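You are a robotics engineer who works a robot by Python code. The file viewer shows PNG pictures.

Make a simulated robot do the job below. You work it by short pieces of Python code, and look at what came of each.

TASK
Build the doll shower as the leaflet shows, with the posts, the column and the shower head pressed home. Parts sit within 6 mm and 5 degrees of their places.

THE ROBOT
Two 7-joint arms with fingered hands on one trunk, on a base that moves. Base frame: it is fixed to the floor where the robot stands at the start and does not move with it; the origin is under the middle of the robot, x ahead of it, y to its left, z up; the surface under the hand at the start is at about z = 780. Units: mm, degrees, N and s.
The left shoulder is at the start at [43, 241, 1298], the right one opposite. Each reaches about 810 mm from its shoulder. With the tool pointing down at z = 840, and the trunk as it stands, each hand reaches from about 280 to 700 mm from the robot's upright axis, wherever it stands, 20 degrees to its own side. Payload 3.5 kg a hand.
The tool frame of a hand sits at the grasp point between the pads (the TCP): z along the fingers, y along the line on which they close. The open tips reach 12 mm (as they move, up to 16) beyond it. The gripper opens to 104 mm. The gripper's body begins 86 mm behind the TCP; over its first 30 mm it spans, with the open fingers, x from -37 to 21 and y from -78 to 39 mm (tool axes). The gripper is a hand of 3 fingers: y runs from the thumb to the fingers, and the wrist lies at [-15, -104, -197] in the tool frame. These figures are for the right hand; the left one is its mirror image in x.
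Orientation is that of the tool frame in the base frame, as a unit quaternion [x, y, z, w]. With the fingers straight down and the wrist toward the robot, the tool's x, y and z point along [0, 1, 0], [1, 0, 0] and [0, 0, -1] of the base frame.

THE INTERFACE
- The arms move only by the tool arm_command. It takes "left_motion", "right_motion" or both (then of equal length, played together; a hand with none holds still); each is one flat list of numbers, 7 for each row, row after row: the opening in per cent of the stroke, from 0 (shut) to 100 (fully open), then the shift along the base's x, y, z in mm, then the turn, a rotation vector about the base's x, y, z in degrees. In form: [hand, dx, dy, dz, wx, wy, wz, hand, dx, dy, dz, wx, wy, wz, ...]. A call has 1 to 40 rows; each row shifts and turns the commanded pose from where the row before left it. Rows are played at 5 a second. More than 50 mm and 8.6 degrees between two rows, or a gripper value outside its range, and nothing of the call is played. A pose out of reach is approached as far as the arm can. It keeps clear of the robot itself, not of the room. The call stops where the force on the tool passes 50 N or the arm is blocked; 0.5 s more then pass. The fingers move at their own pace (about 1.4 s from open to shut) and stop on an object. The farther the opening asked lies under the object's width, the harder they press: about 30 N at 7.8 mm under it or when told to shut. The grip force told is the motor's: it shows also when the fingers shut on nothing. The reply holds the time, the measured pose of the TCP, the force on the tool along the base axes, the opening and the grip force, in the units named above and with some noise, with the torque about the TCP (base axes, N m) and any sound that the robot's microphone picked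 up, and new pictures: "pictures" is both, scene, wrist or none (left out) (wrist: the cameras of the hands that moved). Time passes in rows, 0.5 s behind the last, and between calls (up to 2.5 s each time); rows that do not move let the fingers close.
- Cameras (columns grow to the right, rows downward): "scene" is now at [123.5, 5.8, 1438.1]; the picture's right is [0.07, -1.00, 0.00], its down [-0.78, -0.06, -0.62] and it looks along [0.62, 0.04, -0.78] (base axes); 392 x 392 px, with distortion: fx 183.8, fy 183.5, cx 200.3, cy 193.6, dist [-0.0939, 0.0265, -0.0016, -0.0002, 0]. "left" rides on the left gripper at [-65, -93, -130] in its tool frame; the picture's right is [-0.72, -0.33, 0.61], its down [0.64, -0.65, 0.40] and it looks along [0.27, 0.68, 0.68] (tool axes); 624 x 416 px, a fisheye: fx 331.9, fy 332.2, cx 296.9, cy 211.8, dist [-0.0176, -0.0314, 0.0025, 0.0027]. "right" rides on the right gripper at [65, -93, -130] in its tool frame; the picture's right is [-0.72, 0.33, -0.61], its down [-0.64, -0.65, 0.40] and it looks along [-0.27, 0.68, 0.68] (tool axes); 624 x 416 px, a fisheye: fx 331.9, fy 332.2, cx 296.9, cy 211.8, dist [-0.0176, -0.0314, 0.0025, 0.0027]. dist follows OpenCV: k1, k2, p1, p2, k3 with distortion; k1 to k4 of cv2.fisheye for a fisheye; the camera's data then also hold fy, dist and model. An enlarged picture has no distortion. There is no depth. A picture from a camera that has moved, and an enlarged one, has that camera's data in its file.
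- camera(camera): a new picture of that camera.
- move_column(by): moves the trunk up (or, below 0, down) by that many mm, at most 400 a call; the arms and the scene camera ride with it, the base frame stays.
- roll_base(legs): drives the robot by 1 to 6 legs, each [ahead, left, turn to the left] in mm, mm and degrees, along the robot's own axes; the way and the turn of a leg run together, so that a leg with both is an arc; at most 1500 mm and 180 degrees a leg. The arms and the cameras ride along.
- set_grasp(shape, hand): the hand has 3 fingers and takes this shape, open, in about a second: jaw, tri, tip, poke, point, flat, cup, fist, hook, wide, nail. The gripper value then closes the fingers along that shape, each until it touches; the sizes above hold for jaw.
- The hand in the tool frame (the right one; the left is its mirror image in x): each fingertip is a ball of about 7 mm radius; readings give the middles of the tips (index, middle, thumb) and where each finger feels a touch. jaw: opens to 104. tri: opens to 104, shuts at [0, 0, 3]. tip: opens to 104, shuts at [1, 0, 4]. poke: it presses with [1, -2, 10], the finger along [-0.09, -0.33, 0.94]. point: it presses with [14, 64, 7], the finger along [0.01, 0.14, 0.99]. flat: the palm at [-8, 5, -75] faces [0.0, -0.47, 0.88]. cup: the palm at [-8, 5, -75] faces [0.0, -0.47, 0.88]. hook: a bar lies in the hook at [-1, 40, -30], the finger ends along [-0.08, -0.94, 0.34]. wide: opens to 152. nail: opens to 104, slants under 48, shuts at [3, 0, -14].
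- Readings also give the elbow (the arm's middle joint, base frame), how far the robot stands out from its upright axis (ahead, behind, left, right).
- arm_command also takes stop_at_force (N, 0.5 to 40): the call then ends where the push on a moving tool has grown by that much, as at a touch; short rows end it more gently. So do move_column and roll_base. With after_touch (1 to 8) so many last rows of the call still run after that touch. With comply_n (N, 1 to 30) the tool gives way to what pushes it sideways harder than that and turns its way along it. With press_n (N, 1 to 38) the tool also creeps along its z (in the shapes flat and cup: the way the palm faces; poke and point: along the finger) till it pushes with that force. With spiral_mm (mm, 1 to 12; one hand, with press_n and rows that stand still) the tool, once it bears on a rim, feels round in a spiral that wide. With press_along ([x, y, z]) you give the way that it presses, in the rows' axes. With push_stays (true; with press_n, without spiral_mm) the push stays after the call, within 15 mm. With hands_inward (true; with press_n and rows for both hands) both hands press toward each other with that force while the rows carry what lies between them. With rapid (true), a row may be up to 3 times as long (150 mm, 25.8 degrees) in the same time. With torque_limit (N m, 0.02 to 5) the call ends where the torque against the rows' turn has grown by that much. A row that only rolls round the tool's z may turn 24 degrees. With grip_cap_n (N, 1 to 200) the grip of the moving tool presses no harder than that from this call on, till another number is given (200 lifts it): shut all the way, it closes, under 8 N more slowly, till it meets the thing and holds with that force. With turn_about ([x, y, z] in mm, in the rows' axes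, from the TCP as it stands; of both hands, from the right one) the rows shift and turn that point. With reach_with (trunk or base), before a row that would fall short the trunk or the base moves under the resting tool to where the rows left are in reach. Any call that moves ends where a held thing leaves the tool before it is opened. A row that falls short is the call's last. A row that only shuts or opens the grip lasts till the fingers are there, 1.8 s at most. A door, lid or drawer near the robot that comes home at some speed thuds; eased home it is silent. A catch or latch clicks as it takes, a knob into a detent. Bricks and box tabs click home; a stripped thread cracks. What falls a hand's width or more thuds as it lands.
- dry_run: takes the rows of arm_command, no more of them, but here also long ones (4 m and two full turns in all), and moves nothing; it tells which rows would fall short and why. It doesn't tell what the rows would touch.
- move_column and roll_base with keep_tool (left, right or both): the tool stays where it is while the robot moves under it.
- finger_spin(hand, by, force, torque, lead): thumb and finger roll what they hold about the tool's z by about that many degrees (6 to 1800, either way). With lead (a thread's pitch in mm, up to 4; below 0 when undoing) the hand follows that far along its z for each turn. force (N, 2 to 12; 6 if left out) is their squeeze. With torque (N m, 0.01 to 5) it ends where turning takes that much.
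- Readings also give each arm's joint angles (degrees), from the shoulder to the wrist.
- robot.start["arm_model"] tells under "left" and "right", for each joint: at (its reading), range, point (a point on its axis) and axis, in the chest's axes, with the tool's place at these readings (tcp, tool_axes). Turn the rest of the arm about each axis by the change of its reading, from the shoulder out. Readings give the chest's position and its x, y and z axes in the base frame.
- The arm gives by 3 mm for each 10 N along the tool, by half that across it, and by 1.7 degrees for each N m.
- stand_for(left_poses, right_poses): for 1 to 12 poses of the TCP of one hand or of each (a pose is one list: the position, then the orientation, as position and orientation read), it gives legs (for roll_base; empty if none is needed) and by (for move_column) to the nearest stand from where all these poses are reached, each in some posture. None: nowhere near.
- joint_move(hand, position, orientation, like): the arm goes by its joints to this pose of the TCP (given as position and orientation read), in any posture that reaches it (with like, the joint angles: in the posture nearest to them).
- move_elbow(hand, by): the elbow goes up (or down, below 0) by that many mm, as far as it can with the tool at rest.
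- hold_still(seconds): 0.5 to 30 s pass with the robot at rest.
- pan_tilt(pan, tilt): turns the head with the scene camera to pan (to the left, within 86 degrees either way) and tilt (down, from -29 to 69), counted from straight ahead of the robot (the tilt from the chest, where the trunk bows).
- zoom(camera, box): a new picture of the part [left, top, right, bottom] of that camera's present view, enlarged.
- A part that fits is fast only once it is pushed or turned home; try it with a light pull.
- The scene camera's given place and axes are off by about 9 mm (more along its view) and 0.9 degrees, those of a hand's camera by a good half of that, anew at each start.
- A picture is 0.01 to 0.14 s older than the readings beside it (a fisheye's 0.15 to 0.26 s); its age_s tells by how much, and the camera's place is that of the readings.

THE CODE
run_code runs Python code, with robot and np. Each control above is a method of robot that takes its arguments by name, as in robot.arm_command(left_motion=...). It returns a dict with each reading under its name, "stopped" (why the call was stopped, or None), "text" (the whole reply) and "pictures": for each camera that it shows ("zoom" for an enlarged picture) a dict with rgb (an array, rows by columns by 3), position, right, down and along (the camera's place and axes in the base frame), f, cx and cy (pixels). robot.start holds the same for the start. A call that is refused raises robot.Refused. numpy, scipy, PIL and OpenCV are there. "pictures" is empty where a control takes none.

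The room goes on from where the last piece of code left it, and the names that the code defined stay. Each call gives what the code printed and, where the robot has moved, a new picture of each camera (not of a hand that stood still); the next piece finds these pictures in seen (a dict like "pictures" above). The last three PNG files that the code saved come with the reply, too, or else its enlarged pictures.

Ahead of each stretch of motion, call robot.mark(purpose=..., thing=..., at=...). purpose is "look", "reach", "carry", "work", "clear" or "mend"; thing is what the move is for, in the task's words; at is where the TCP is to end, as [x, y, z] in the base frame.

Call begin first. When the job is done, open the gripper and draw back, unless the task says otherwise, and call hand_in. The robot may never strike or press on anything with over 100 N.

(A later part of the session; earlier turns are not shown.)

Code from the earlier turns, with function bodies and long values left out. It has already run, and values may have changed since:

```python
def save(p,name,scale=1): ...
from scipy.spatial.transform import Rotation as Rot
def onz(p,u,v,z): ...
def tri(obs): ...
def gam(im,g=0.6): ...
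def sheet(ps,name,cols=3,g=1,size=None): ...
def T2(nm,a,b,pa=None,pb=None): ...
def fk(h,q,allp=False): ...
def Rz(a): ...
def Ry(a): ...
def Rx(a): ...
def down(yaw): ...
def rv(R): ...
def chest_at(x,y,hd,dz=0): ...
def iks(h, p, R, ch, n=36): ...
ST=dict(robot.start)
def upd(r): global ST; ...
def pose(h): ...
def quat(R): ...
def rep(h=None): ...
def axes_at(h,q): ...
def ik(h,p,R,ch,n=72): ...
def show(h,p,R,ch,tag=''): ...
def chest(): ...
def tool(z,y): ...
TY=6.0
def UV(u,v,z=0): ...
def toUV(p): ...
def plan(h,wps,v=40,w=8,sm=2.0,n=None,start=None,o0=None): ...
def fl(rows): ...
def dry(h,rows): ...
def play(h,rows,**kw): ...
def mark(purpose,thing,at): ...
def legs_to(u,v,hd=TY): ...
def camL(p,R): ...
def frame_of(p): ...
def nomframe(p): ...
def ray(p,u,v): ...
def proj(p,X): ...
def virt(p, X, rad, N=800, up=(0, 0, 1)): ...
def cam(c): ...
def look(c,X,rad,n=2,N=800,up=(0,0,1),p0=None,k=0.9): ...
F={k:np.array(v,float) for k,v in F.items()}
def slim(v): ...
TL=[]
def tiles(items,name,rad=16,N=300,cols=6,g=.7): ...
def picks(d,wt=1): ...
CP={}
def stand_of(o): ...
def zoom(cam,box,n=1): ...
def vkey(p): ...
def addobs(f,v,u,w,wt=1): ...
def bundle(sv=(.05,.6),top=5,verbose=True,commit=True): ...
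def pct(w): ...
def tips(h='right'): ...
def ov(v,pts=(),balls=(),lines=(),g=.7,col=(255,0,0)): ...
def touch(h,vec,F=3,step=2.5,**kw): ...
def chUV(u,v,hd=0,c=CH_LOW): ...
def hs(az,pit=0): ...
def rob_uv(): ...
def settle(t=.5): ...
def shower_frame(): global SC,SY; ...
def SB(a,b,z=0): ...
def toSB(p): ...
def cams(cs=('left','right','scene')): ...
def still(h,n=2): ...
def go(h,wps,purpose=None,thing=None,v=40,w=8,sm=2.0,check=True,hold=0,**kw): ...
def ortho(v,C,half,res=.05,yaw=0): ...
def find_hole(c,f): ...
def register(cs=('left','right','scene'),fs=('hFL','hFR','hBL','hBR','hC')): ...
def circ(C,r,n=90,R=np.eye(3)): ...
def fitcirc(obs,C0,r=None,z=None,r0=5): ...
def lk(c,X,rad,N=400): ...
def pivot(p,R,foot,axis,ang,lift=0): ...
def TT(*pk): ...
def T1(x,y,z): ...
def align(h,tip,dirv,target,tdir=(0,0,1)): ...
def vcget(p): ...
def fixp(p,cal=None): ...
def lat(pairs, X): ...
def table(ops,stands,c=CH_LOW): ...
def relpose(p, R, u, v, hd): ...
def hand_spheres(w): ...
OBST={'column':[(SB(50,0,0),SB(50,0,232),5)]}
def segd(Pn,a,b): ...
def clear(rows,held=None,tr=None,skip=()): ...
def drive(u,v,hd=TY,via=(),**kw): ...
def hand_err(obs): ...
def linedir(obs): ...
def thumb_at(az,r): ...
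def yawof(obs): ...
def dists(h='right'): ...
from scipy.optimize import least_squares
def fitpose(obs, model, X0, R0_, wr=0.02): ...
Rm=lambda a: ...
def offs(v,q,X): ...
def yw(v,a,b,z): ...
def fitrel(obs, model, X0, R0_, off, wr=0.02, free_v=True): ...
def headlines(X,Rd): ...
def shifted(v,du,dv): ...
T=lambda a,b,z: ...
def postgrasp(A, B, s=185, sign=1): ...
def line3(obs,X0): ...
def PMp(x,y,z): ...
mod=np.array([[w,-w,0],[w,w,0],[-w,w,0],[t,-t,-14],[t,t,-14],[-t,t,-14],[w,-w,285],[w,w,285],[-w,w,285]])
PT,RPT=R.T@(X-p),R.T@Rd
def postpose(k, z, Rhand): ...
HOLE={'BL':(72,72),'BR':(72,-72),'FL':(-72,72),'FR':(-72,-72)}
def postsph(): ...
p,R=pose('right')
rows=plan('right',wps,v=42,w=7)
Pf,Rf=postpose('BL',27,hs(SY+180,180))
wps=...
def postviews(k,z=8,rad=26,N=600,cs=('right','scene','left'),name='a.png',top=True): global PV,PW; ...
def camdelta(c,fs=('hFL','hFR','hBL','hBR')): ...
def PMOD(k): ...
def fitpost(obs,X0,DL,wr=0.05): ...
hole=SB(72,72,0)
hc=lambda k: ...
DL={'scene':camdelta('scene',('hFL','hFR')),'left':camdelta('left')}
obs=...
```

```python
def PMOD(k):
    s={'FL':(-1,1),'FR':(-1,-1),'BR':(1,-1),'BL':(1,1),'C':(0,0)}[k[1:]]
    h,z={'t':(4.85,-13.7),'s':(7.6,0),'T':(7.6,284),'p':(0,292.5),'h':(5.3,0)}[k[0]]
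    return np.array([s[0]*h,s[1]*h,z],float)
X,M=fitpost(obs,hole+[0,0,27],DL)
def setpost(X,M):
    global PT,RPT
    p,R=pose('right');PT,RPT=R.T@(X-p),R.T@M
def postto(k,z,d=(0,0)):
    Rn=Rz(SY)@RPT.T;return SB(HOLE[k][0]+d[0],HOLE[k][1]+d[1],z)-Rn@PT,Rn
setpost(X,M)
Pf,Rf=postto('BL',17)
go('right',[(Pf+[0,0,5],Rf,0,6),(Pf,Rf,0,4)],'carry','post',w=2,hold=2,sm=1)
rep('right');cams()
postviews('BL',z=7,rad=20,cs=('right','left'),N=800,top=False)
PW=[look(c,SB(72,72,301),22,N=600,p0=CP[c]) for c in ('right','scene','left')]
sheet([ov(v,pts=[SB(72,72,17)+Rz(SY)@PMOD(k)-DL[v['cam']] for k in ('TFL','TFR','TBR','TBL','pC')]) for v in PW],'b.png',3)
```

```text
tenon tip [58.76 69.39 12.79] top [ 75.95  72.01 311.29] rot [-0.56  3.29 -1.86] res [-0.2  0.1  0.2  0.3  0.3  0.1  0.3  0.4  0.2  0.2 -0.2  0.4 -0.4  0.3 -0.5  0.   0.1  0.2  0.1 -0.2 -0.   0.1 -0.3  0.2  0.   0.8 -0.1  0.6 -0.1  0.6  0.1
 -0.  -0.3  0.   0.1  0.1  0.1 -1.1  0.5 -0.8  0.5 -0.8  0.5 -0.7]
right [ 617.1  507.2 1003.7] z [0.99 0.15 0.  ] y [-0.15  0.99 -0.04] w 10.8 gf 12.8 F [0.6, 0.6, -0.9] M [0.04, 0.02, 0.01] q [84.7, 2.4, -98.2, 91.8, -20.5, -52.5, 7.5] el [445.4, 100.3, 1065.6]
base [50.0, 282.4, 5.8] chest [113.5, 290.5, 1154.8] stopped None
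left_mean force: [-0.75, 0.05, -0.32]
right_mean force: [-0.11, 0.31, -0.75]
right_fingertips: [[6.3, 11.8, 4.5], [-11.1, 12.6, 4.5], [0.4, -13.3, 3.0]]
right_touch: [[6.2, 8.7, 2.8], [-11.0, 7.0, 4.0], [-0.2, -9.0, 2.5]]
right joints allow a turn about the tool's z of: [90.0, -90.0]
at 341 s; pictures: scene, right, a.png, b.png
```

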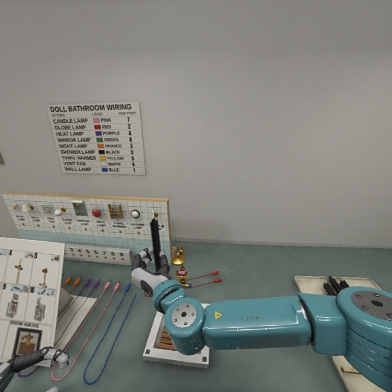

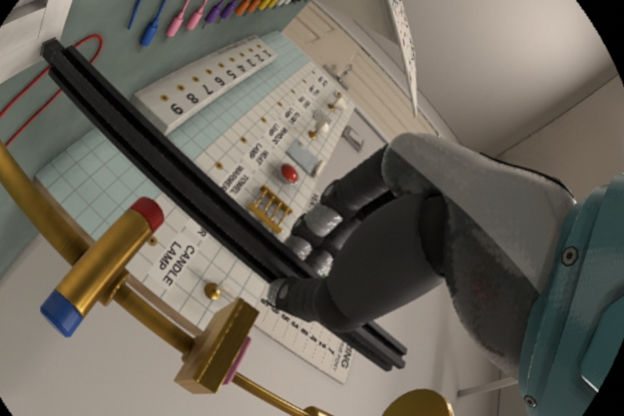

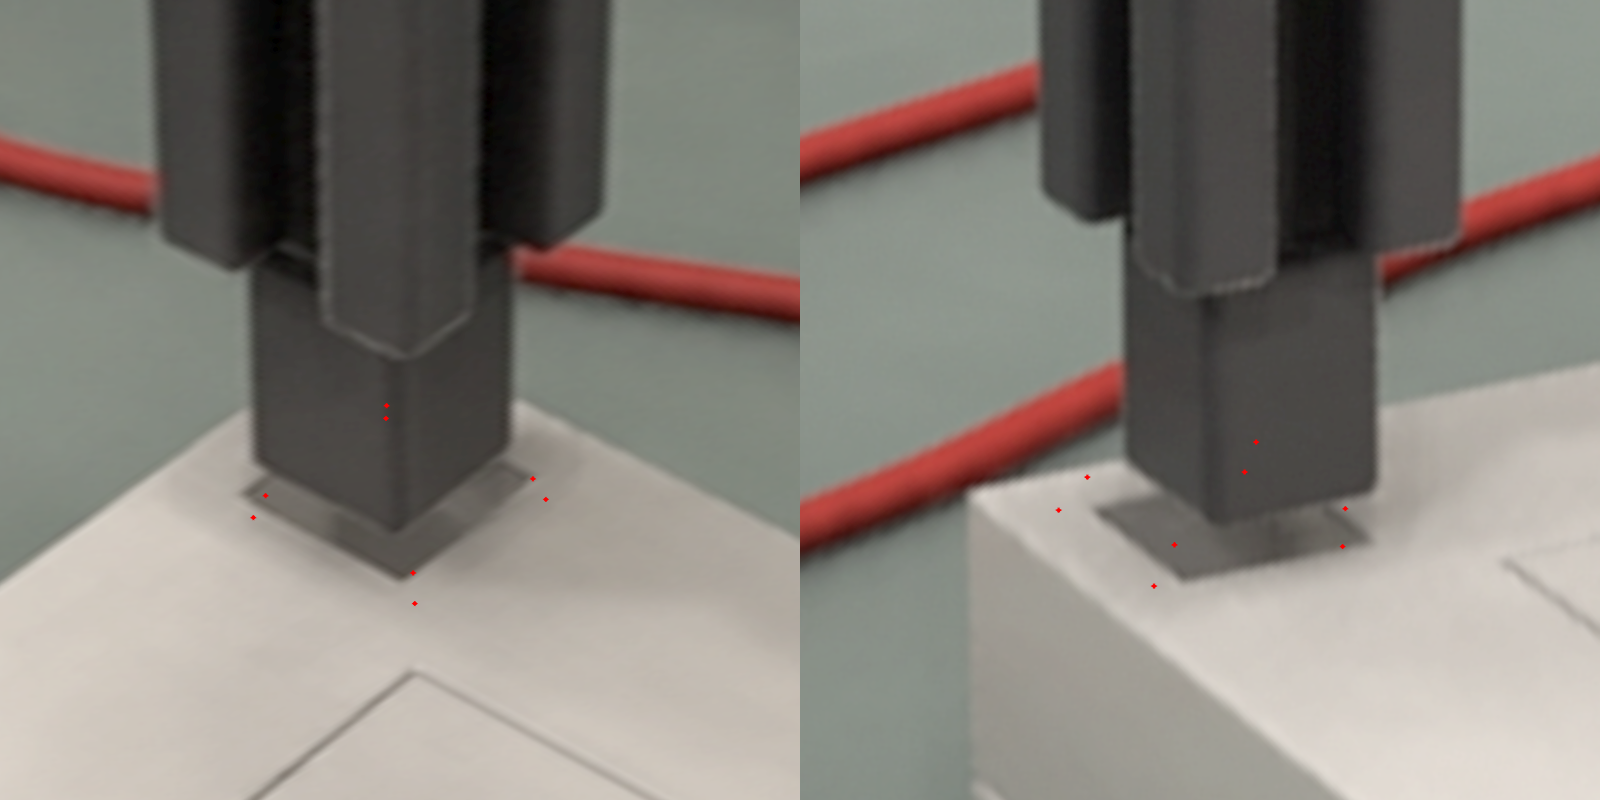

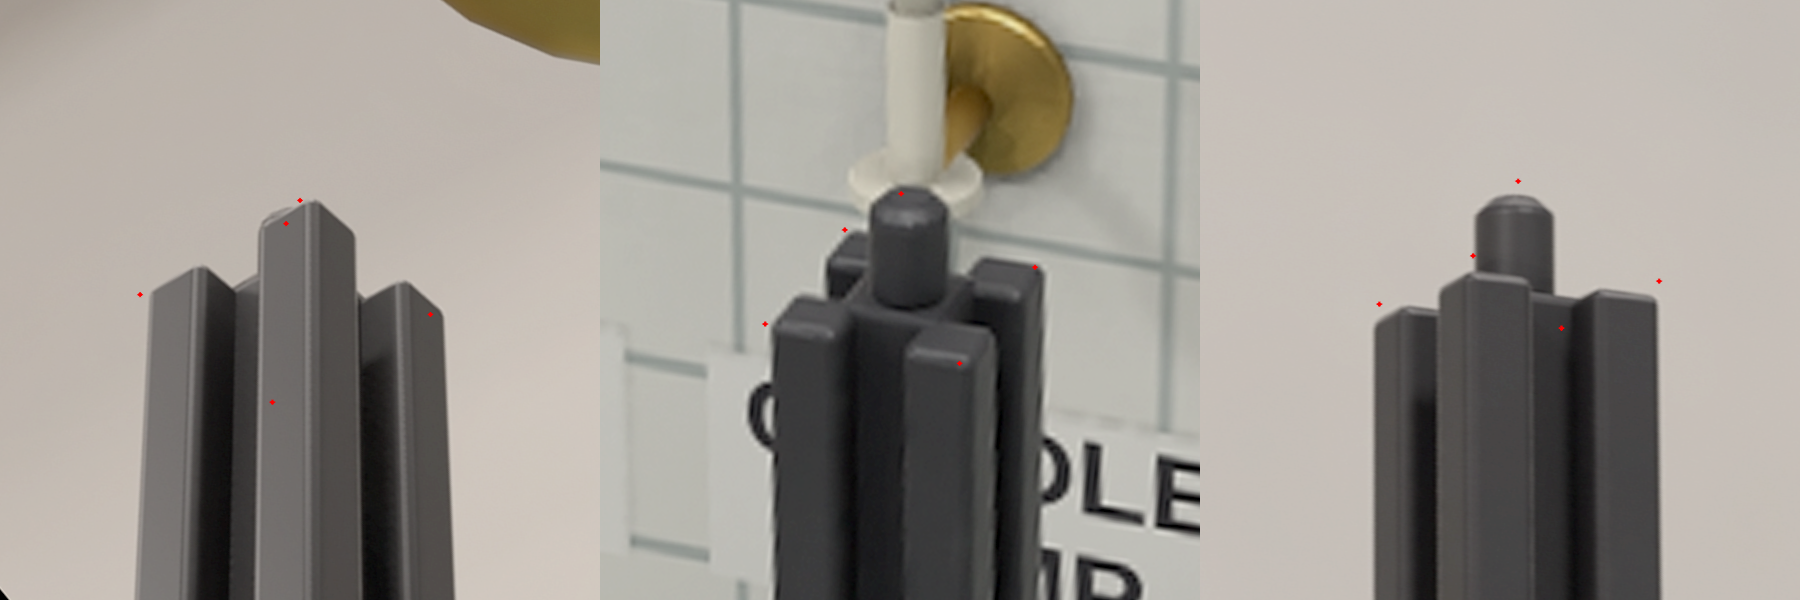

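```python
d=lat([(PV[0],382.5,387),(PV[1],451.5,433)],hole);print(d@Rz(SY))
p,R=pose('right');mark('work','post',p+d+[0,0,-17])
play('right',[[0,*d,0,0,-1]],grip_cap_n=18)
r=touch('right',[0,0,-19],F=5,step=2.5)
rep('right');cams(('right','left'))
postviews('BL',z=7,rad=20,cs=('right','left'),N=600,top=False)
```

```text
[0.99 0.52 0.  ]
STOPPED: stopped in row 5 (right hand): the force on the tool changed by as much as was asked; the commanded pose now lies on the row's line, as far along as the tool got
right [616.7 508.6 999.9] z [0.99 0.13 0.01] y [-0.13  0.99 -0.03] w 10.3 gf 17.8 F [0.3, 0.8, 2.2] M [0.01, -0.01, 0.03] q [83.9, 1.6, -98.0, 90.9, -20.9, -53.3, 7.3] el [443.5, 104.0, 1063.0]
base [50.0, 282.4, 5.8] chest [113.2, 290.4, 1154.8] stopped stopped in row 5 (right hand): the force on the tool changed by as much as was asked; the commanded pose now lies on the row's line, as far along as the tool got
right_fingertips: [[3.9, 11.5, 4.3], [-11.6, 10.5, 4.2], [0.0, -12.3, 1.4]]
right_touch: [[5.6, 8.3, 2.5], [-10.2, 7.9, 3.7], [-0.8, -7.5, 1.6]]
right joints allow a turn about the tool's z of: [90.0, -90.0]
stopped in row 5 (right hand): the force on the tool changed by as much as was asked; the commanded pose now lies on the row's line, as far along as the tool got
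at 343 s; pictures: scene, right, a.png
```

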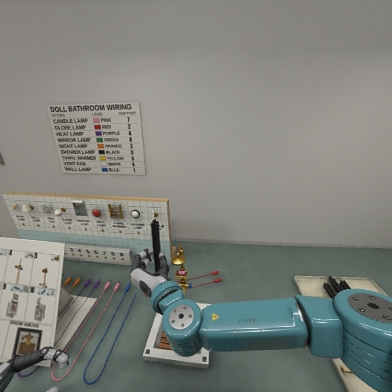

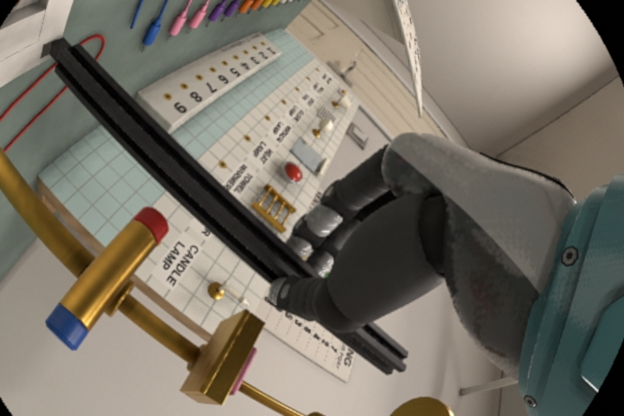

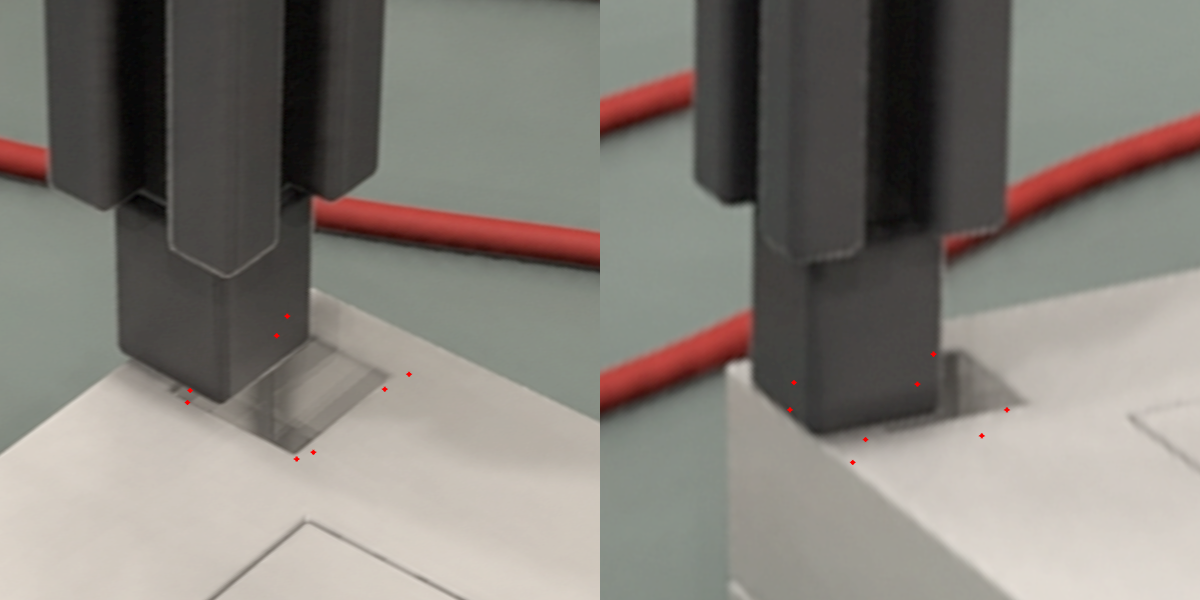

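```python
d=lat([(PV[0],215,278.5),(PV[1],246,322)],hole);print(d@Rz(SY))
p,R=pose('right')
Q=Rot.from_rotvec(np.cross([0,0,-1],d)/197).as_matrix()
mark('mend','post',p+[0,0,3.5])
play('right',[[0,0,0,3.5,0,0,0],[0,0,0,0,*np.degrees(Rot.from_matrix(Q).as_rotvec())]]+[[0]*7]*3)
rep('right');cams()
postviews('BL',z=7,rad=20,cs=('right','left'),N=600,top=False)
PW=[look(c,SB(72,72,301),22,N=500,p0=CP[c]) for c in ('right','scene','left')]
sheet([ov(v,pts=[SB(72,72,17)+Rz(SY)@PMOD(k)-DL[v['cam']] for k in ('TFL','TFR','TBR','TBL','pC')]) for v in PW],'b.png',3)
```

```text
[-0.19 -5.53  0.  ]
right [ 617.4  508.1 1002.8] z [0.99 0.13 0.01] y [-0.13  0.99 -0.06] w 10.3 gf 18.3 F [-0.6, 0.0, -0.9] M [0.0, -0.02, -0.01] q [84.9, 1.6, -98.1, 91.3, -19.0, -53.6, 5.6] el [444.0, 102.8, 1067.3]
base [50.0, 282.4, 5.8] chest [113.4, 290.5, 1154.8] stopped None
left_mean force: [-0.15, -0.34, -0.05]
right_mean force: [-0.3, 0.23, -0.69]
right_fingertips: [[4.1, 10.9, 3.5], [-11.2, 10.6, 3.7], [0.0, -12.3, 1.4]]
right_touch: [[4.5, 8.5, 3.1], [-10.6, 7.0, 4.2], [-0.8, -7.8, 1.8]]
right joints allow a turn about the tool's z of: [90.0, -90.0]
at 344 s; pictures: scene, a.png, b.png
```

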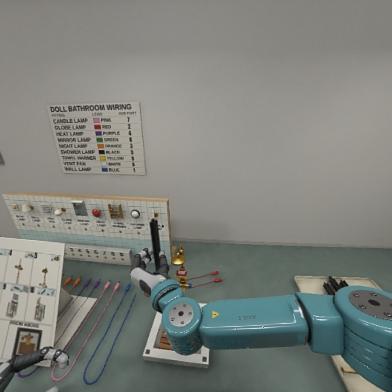

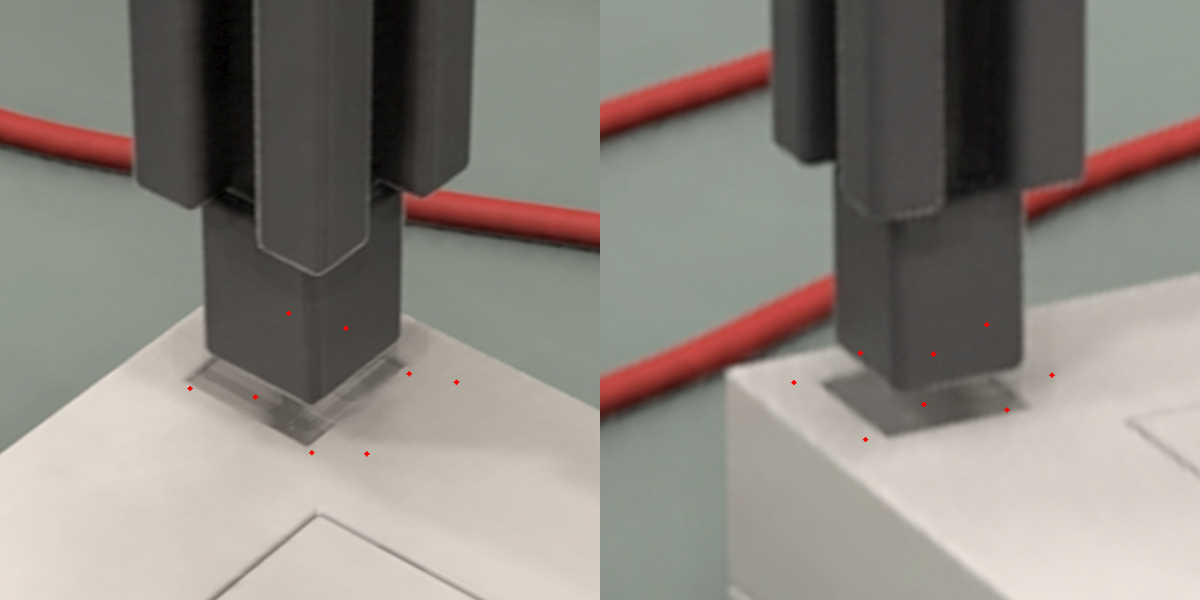

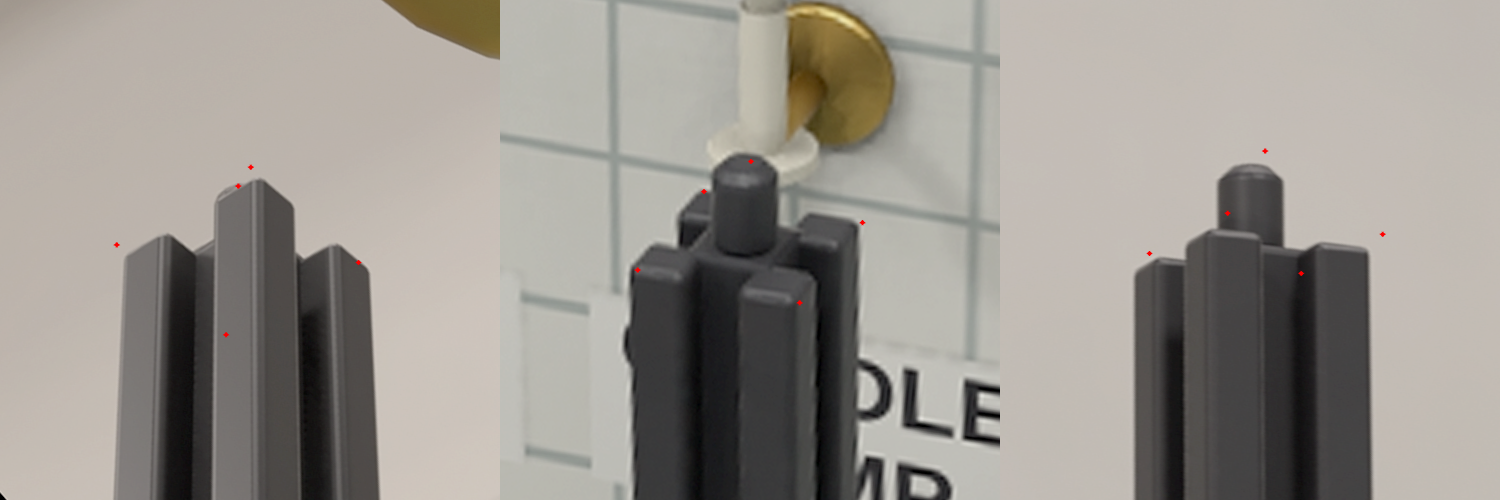

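```python
d=lat([(PV[0],303,295.5),(PV[1],330,323)],hole);print(d@Rz(SY))
p,R=pose('right');mark('work','post',p+d+[0,0,-17]);pP0=p.copy()
play('right',[[0,*d,0,0,0],[0]*7])
r=touch('right',[0,0,-21],F=5,step=2.5)
rep('right');cams(('right','left'))
postviews('BL',z=7,rad=20,cs=('right','left'),N=600,top=False)
```

```text
[-0.09  0.57  0.  ]
STOPPED: stopped in row 6 (right hand): the force on the tool changed by as much as was asked; the commanded pose now lies on the row's line, as far along as the tool got
right [617.  509.8 992.1] z [0.99 0.13 0.  ] y [-0.13  0.99 -0.06] w 10.2 gf 17.9 F [0.2, -0.7, -3.2] M [0.01, 0.01, -0.01] q [83.5, 1.3, -98.3, 90.2, -20.5, -53.0, 6.1] el [444.2, 105.9, 1061.4]
base [50.0, 282.4, 5.8] chest [113.6, 290.6, 1154.7] stopped stopped in row 6 (right hand): the force on the tool changed by as much as was asked; the commanded pose now lies on the row's line, as far along as the tool got
right_fingertips: [[4.1, 10.9, 3.5], [-11.2, 10.6, 3.7], [0.0, -12.3, 1.4]]
right_touch: [[4.6, 7.8, 2.8], [-11.2, 7.2, 3.8], [-0.1, -8.1, 1.8]]
right joints allow a turn about the tool's z of: [90.0, -90.0]
stopped in row 6 (right hand): the force on the tool changed by as much as was asked; the commanded pose now lies on the row's line, as far along as the tool got
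at 347 s; pictures: scene, right, a.png
```

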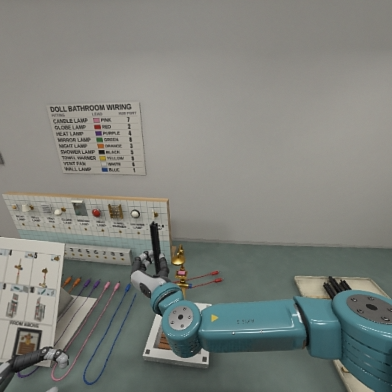

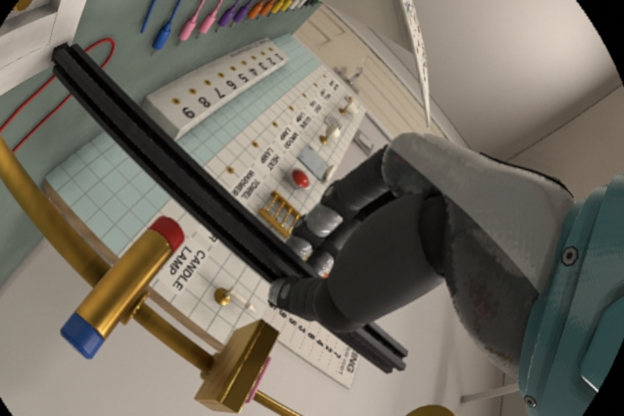

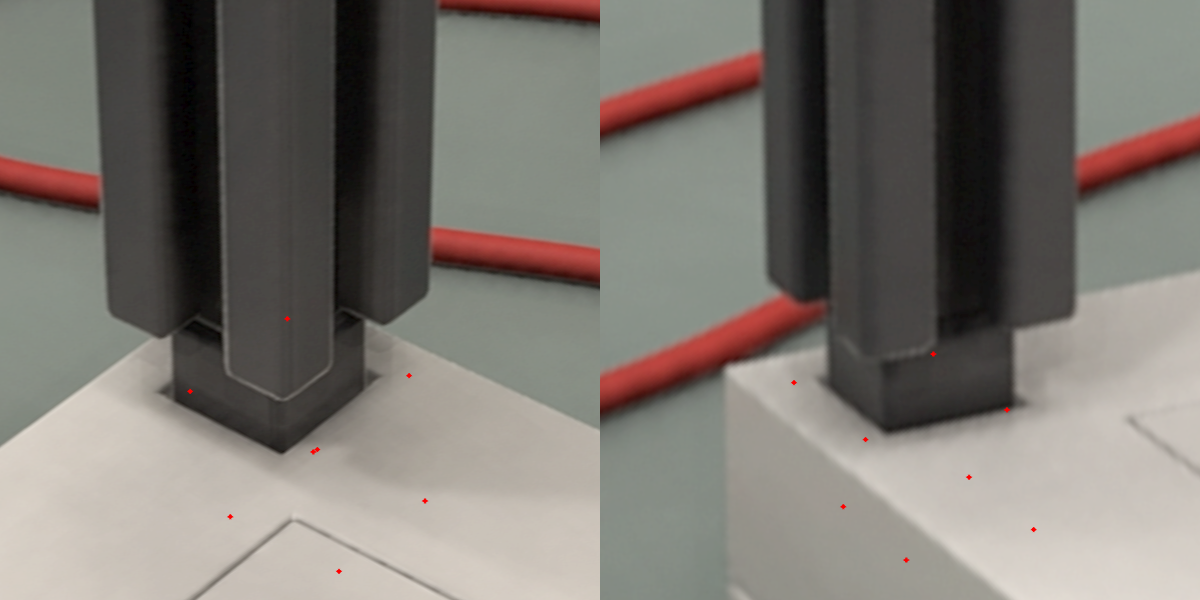

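```python
r=touch('right',[0,0,-16],F=22,step=2)
rep('right');cams()
postviews('BL',z=7,rad=20,cs=('right','left'),N=600,top=False)
DL['scene']=camdelta('scene',('hFL','hFR'));DL['left']=camdelta('left',('hFL','hFR','hBR'))
def topviews(k,cs=('scene','left'),N=600,rad=20,name='b.png',z=0):
    global PW
    PW=[look(c,SB(*HOLE[k],286+z),rad,N=N,p0=CP[c]) for c in cs]
    sheet([ov(v,pts=[SB(*HOLE[k],z)+Rz(SY)@PMOD(j)-DL[v['cam']] for j in ('TFL','TFR','TBR','TBL','pC')]) for v in PW],name,len(cs))
    print('ideal pin columns',[round(proj(v,SB(*HOLE[k],z+290)-DL[v['cam']])[0][0],1) for v in PW])
topviews('BL')
```

```text
right [618.1 509.8 985.8] z [0.99 0.13 0.01] y [-0.13  0.99 -0.05] w 10.3 gf 17.7 F [0.5, 0.7, 10.4] M [0.08, -0.03, 0.01] q [81.8, 1.1, -98.5, 88.9, -23.4, -52.4, 7.2] el [442.1, 108.3, 1056.6]
base [50.0, 282.4, 5.8] chest [112.9, 290.3, 1154.8] stopped None
right_fingertips: [[4.1, 10.9, 3.5], [-12.6, 10.6, 4.0], [-0.9, -13.1, 3.2]]
right_touch: [[5.5, 8.2, 3.4], [-12.1, 6.4, 4.1], [-2.5, -7.9, 2.0]]
right joints allow a turn about the tool's z of: [90.0, -80.0]
heard: snap
scene 2 delta [-0.11  0.06 -0.35]
left 3 delta [ 0.55  1.25 -0.14]
ideal pin columns [np.float64(301.1), np.float64(319.9)]
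at 349 s; pictures: scene, right, a.png, b.png
```

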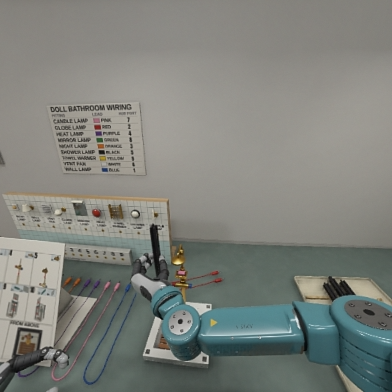

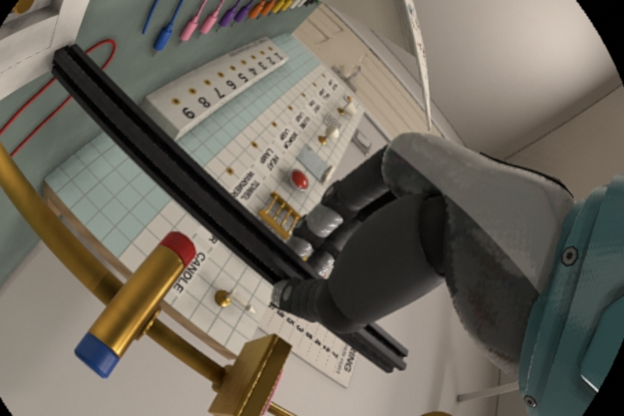

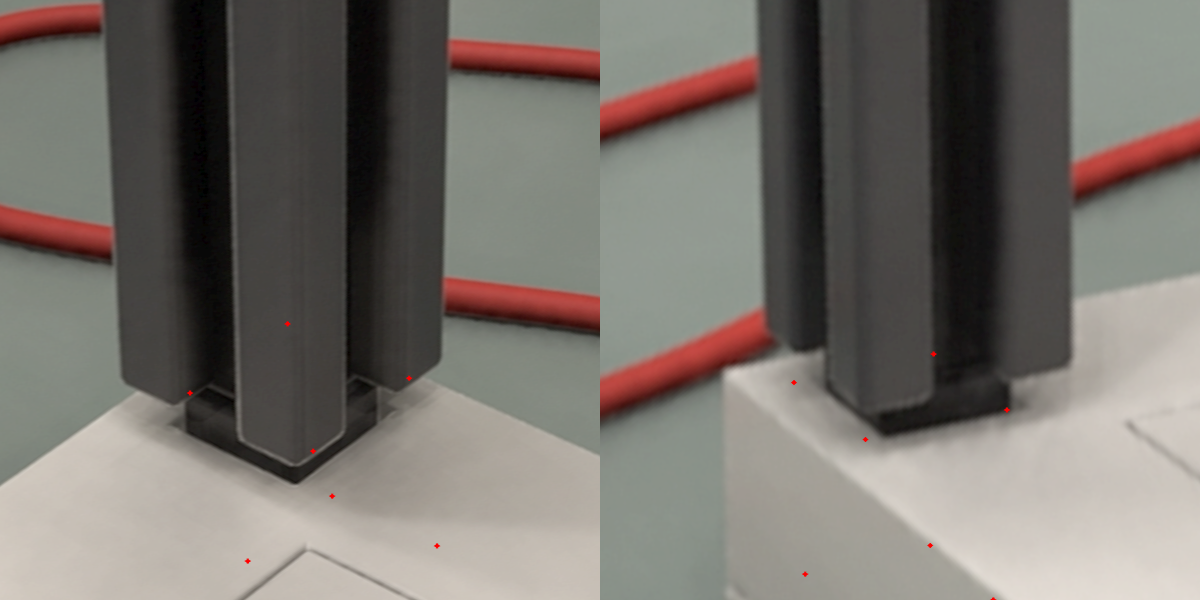

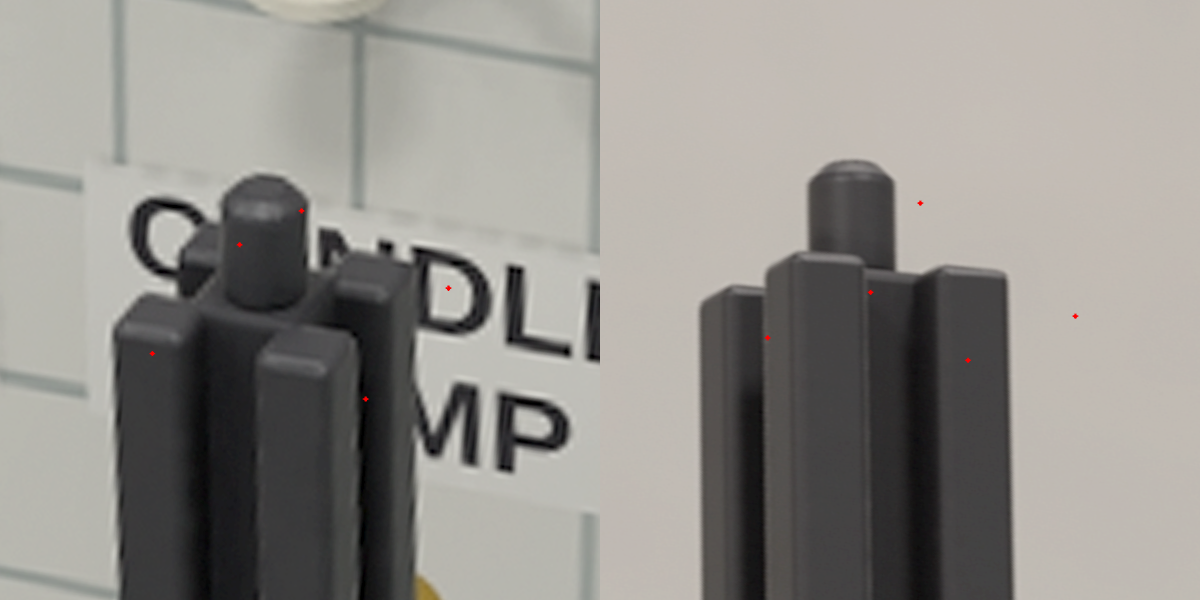

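```python
d=lat([(PW[0],266,301),(PW[1],252,320)],SB(72,72,290));print(d@Rz(SY))
e=d*185/290;Q=np.degrees(np.cross([0,0,1],d)/290)
r=play('right',[[0,*(e/3+[0,0,-2]),*(Q/3)]]*3+[[0,0,0,-2,0,0,0]]*3,stop_at_force=13)
rep('right');cams()
postviews('BL',z=7,rad=20,cs=('right','left'),N=600,top=False)
topviews('BL')
```

```text
[-2.67 -3.66  0.  ]
right [616.1 507.8 979.7] z [0.99 0.13 0.03] y [-0.13  0.99 -0.04] w 9.7 gf 18.3 F [1.0, 0.2, 21.6] M [0.13, -0.04, -0.04] q [80.1, 1.4, -98.5, 88.3, -27.0, -52.2, 8.7] el [436.6, 105.4, 1042.7]
base [50.0, 282.4, 5.8] chest [111.6, 290.3, 1154.8] stopped None
right_fingertips: [[4.1, 10.9, 3.5], [-12.6, 10.6, 4.0], [-5.2, -13.1, 2.2]]
right_touch: [[5.2, 7.3, 2.7], [-12.6, 6.8, 4.0], [-5.0, -9.2, 2.4]]
right joints allow a turn about the tool's z of: [80.0, -90.0]
ideal pin columns [np.float64(301.1), np.float64(319.9)]
at 350 s; pictures: scene, right, a.png, b.png
```

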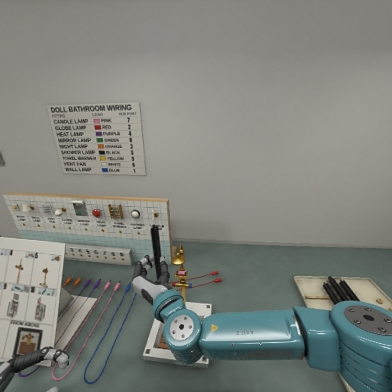

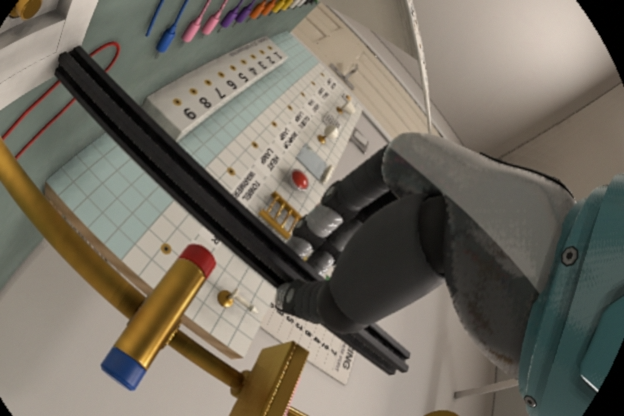

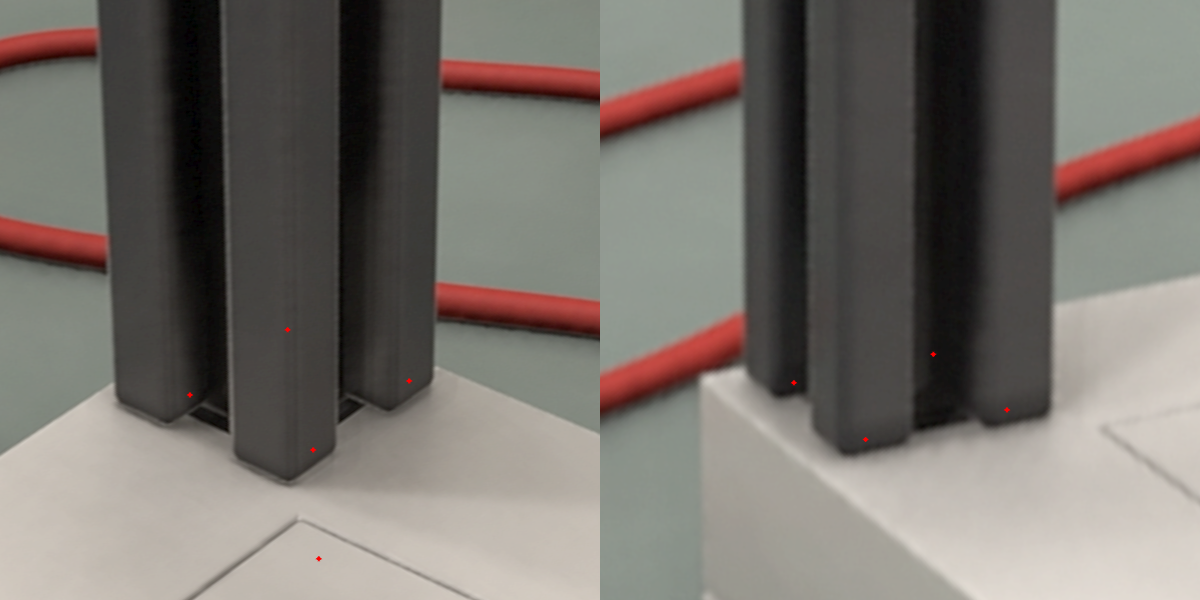

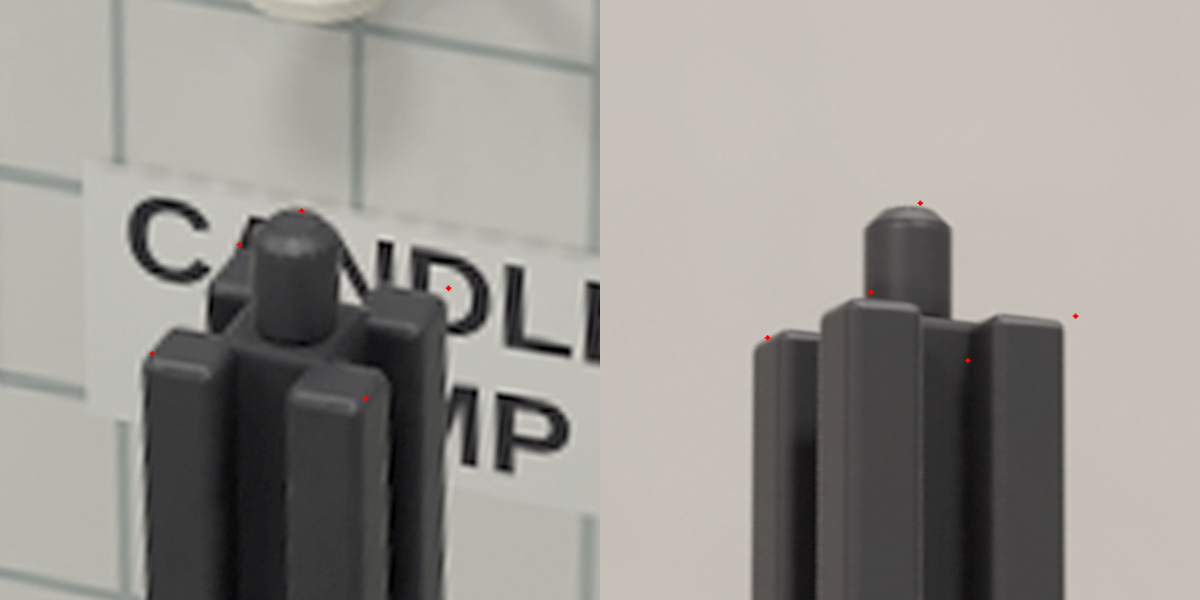

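```python
r=touch('right',[0,0,19],F=25,step=2.7)
print(ST['right_wrist_force'])
settle(.5);rep('right');cams()
DL['scene']=camdelta('scene',('hFL','hFR'));DL['left']=camdelta('left',('hFL','hFR','hBR'))
postviews('BL',z=7,rad=20,cs=('right','left'),N=400,top=False)
topviews('BL')
```

```text
[0.2, -0.2, -5.7]
right [616.5 507.3 983.3] z [0.99 0.13 0.01] y [-0.13  0.99 -0.05] w 10.2 gf 18.5 F [-0.6, 0.8, -5.5] M [0.02, 0.01, -0.03] q [81.3, 1.9, -98.0, 90.1, -23.5, -52.7, 6.7] el [438.9, 100.5, 1049.5]
base [50.0, 282.4, 5.8] chest [114.0, 291.3, 1155.1] stopped None
left_mean force: [-0.13, -0.43, 0.06]
right_mean force: [-0.11, 0.3, -5.3]
right_fingertips: [[4.1, 10.9, 3.5], [-11.6, 10.8, 4.7], [-2.6, -13.3, 1.7]]
right_touch: [[6.9, 7.9, 3.3], [-12.4, 6.9, 4.3], [-2.2, -9.4, 1.9]]
scene 2 delta [ 0.09  0.16 -1.15]
left 3 delta [-1.98 -0.25 -0.38]
ideal pin columns [np.float64(301.0), np.float64(284.7)]
at 353 s; pictures: scene, right, a.png, b.png
```

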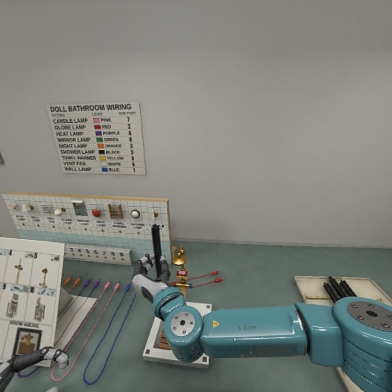

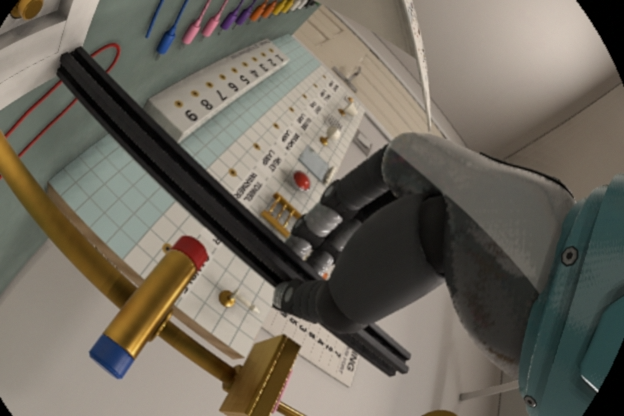

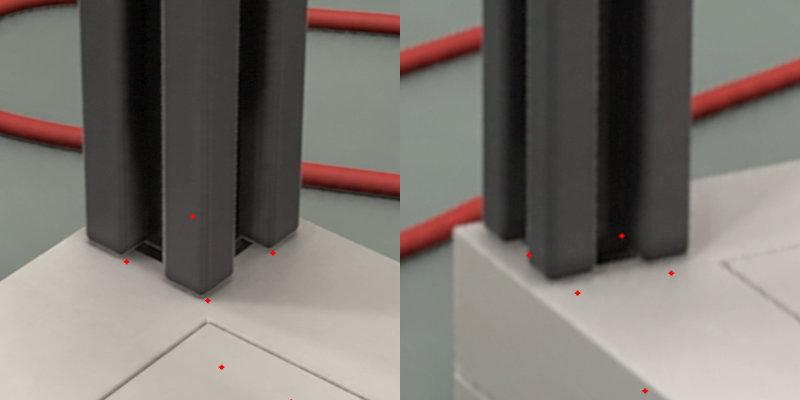

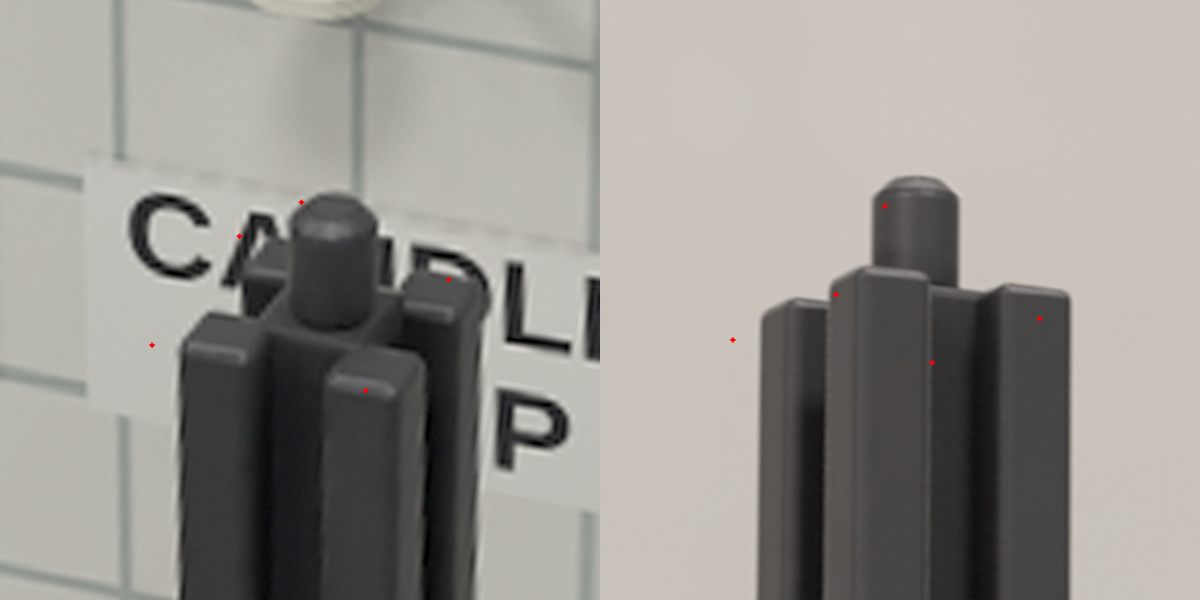

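```python
d=Rz(SY)@[0,1.0,-3.6]
play('right',[[0,*(d/2),0,0,0]]*2+[[0]*7])
print(ST['right_wrist_force'])
p,R=pose('right');mark('clear','post',p+Rz(SY)@[-40,8,0])
play('right',[[pct(30),0,0,0,0,0,0]])
go('right',[(p+Rz(SY)@[-20,3,0],R,pct(30),12),(p+Rz(SY)@[-45,10,2],R,pct(30),20)],'clear','post',hold=2,sm=1)
rep('right');cams()
DL['scene']=camdelta('scene',('hFL','hFR'));DL['left']=camdelta('left',('hFL','hFR','hBR'))
topviews('BL')
```

```text
[0.2, 0.0, -2.5]
right [570.4 513.7 983.7] z [0.99 0.13 0.01] y [-0.13  0.99 -0.05] w 29.0 gf 0.1 F [-0.2, -0.7, 0.3] M [0.0, -0.04, -0.02] q [79.5, -0.1, -99.1, 96.2, -23.5, -60.7, 3.9] el [435.4, 110.9, 1043.8]
base [50.0, 282.4, 5.8] chest [114.1, 291.0, 1155.1] stopped None
left_mean force: [-0.3, 0.01, -0.01]
right_mean force: [-0.29, -0.25, -0.02]
right_fingertips: [[6.0, 22.2, 4.3], [-12.1, 21.7, 4.0], [0.6, -22.8, 3.1]]
right joints allow a turn about the tool's z of: [90.0, -80.0]
scene 0 delta [0. 0. 0.]
left 3 delta [-0.94 -1.36 -0.64]
ideal pin columns [np.float64(299.5), np.float64(275.3)]
at 356 s; pictures: scene, right, b.png
```

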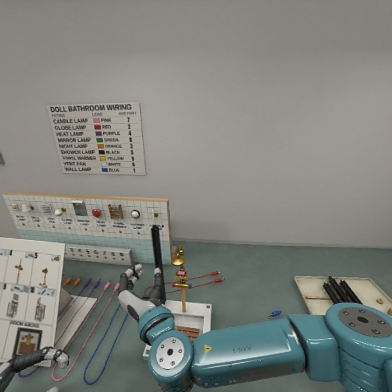

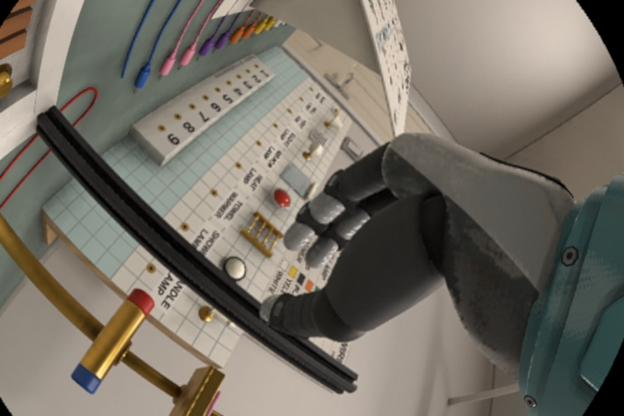

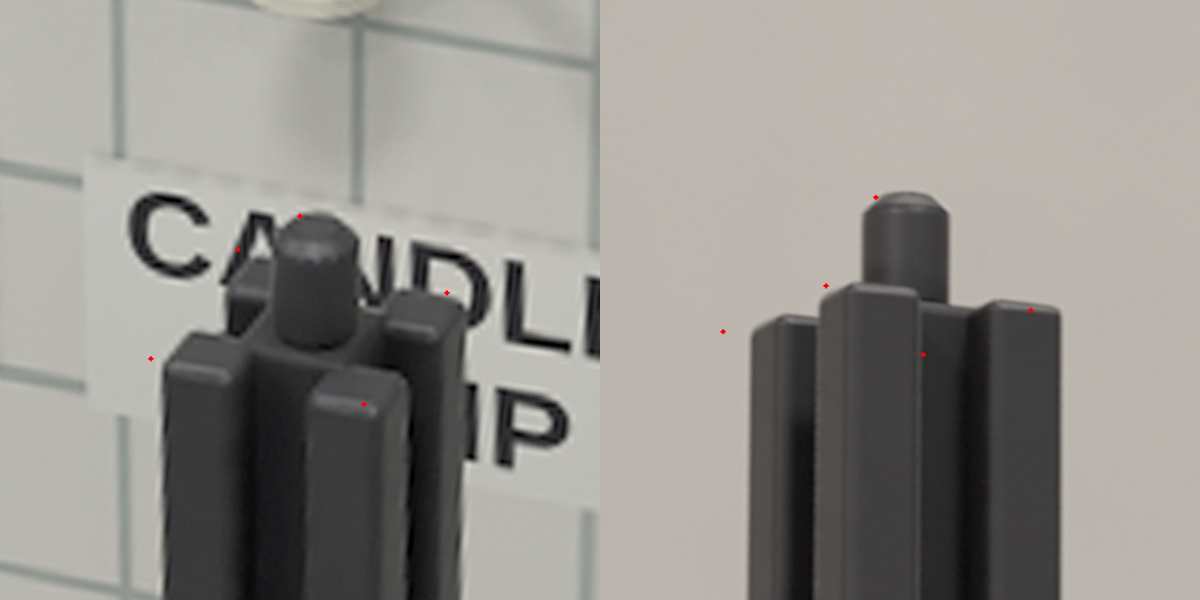

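```python
OBST['posts']=[(SB(72,72,0),SB(72,72,290),11)]
p,R=pose('right')
A2=UV(496.5,-126.4,806.8);B2=UV(781,-126.5,806.8)
G,Rg,dpost,_=postgrasp(A2,B2,sign=-1)
wps=[(SB(-35,80,190),hs(SY+180,168),pct(30),30),(SB(-60,-10,200),hs(SY+165,140)),(UV(600,150,960),hs(TY+100,100)),(UV(670,-60,890),hs(TY+30,90)),(G+[0,0,52],Rg,pct(26),25),(G+[0,0,36],Rg,pct(24),15)]
rows=plan('right',wps,v=42,w=8);print(len(rows),dists(),clear(rows))
go('right',wps,'reach','post',v=42,w=8,hold=2)
rep('right');cams(('right','scene'))
tiles([(A2,'right'),(B2,'right'),(A2,'scene'),(B2,'scene')],'a.png',rad=24,N=480,cols=4)
```

```text
31 [424. 408. 388. 371. 356. 344. 336. 331. 328. 326. 325. 327. 329. 333. 339. 346. 351. 356. 363. 371. 382. 395. 409. 426. 443. 461. 480. 499. 514. 521. 522.] {'column': (25.9, 8), 'rack': (283.2, 29), 'posts': (34.3, 0), 'z>810': (16.6, 30)}
right [693.3 -53.9 838. ] z [ 0.    0.01 -1.  ] y [ 0.1  -0.99 -0.01] w 25.8 gf 0.0 F [-0.2, 0.6, -0.3] M [0.0, -0.01, 0.02] q [60.2, 22.9, -27.9, 63.9, -1.4, -109.2, 91.8] el [403.3, -25.6, 989.4]
base [50.0, 282.4, 5.8] chest [113.3, 291.2, 1154.2] stopped None
left_mean force: [-0.17, -0.1, -0.26]
right_mean force: [0.0, 0.06, -0.45]
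right_fingertips: [[5.6, 18.5, 4.5], [-11.3, 19.5, 3.0], [-0.1, -20.9, 3.7]]
right joints allow a turn about the tool's z of: [30.0, -160.0]
at 363 s; pictures: scene, right, a.png
```

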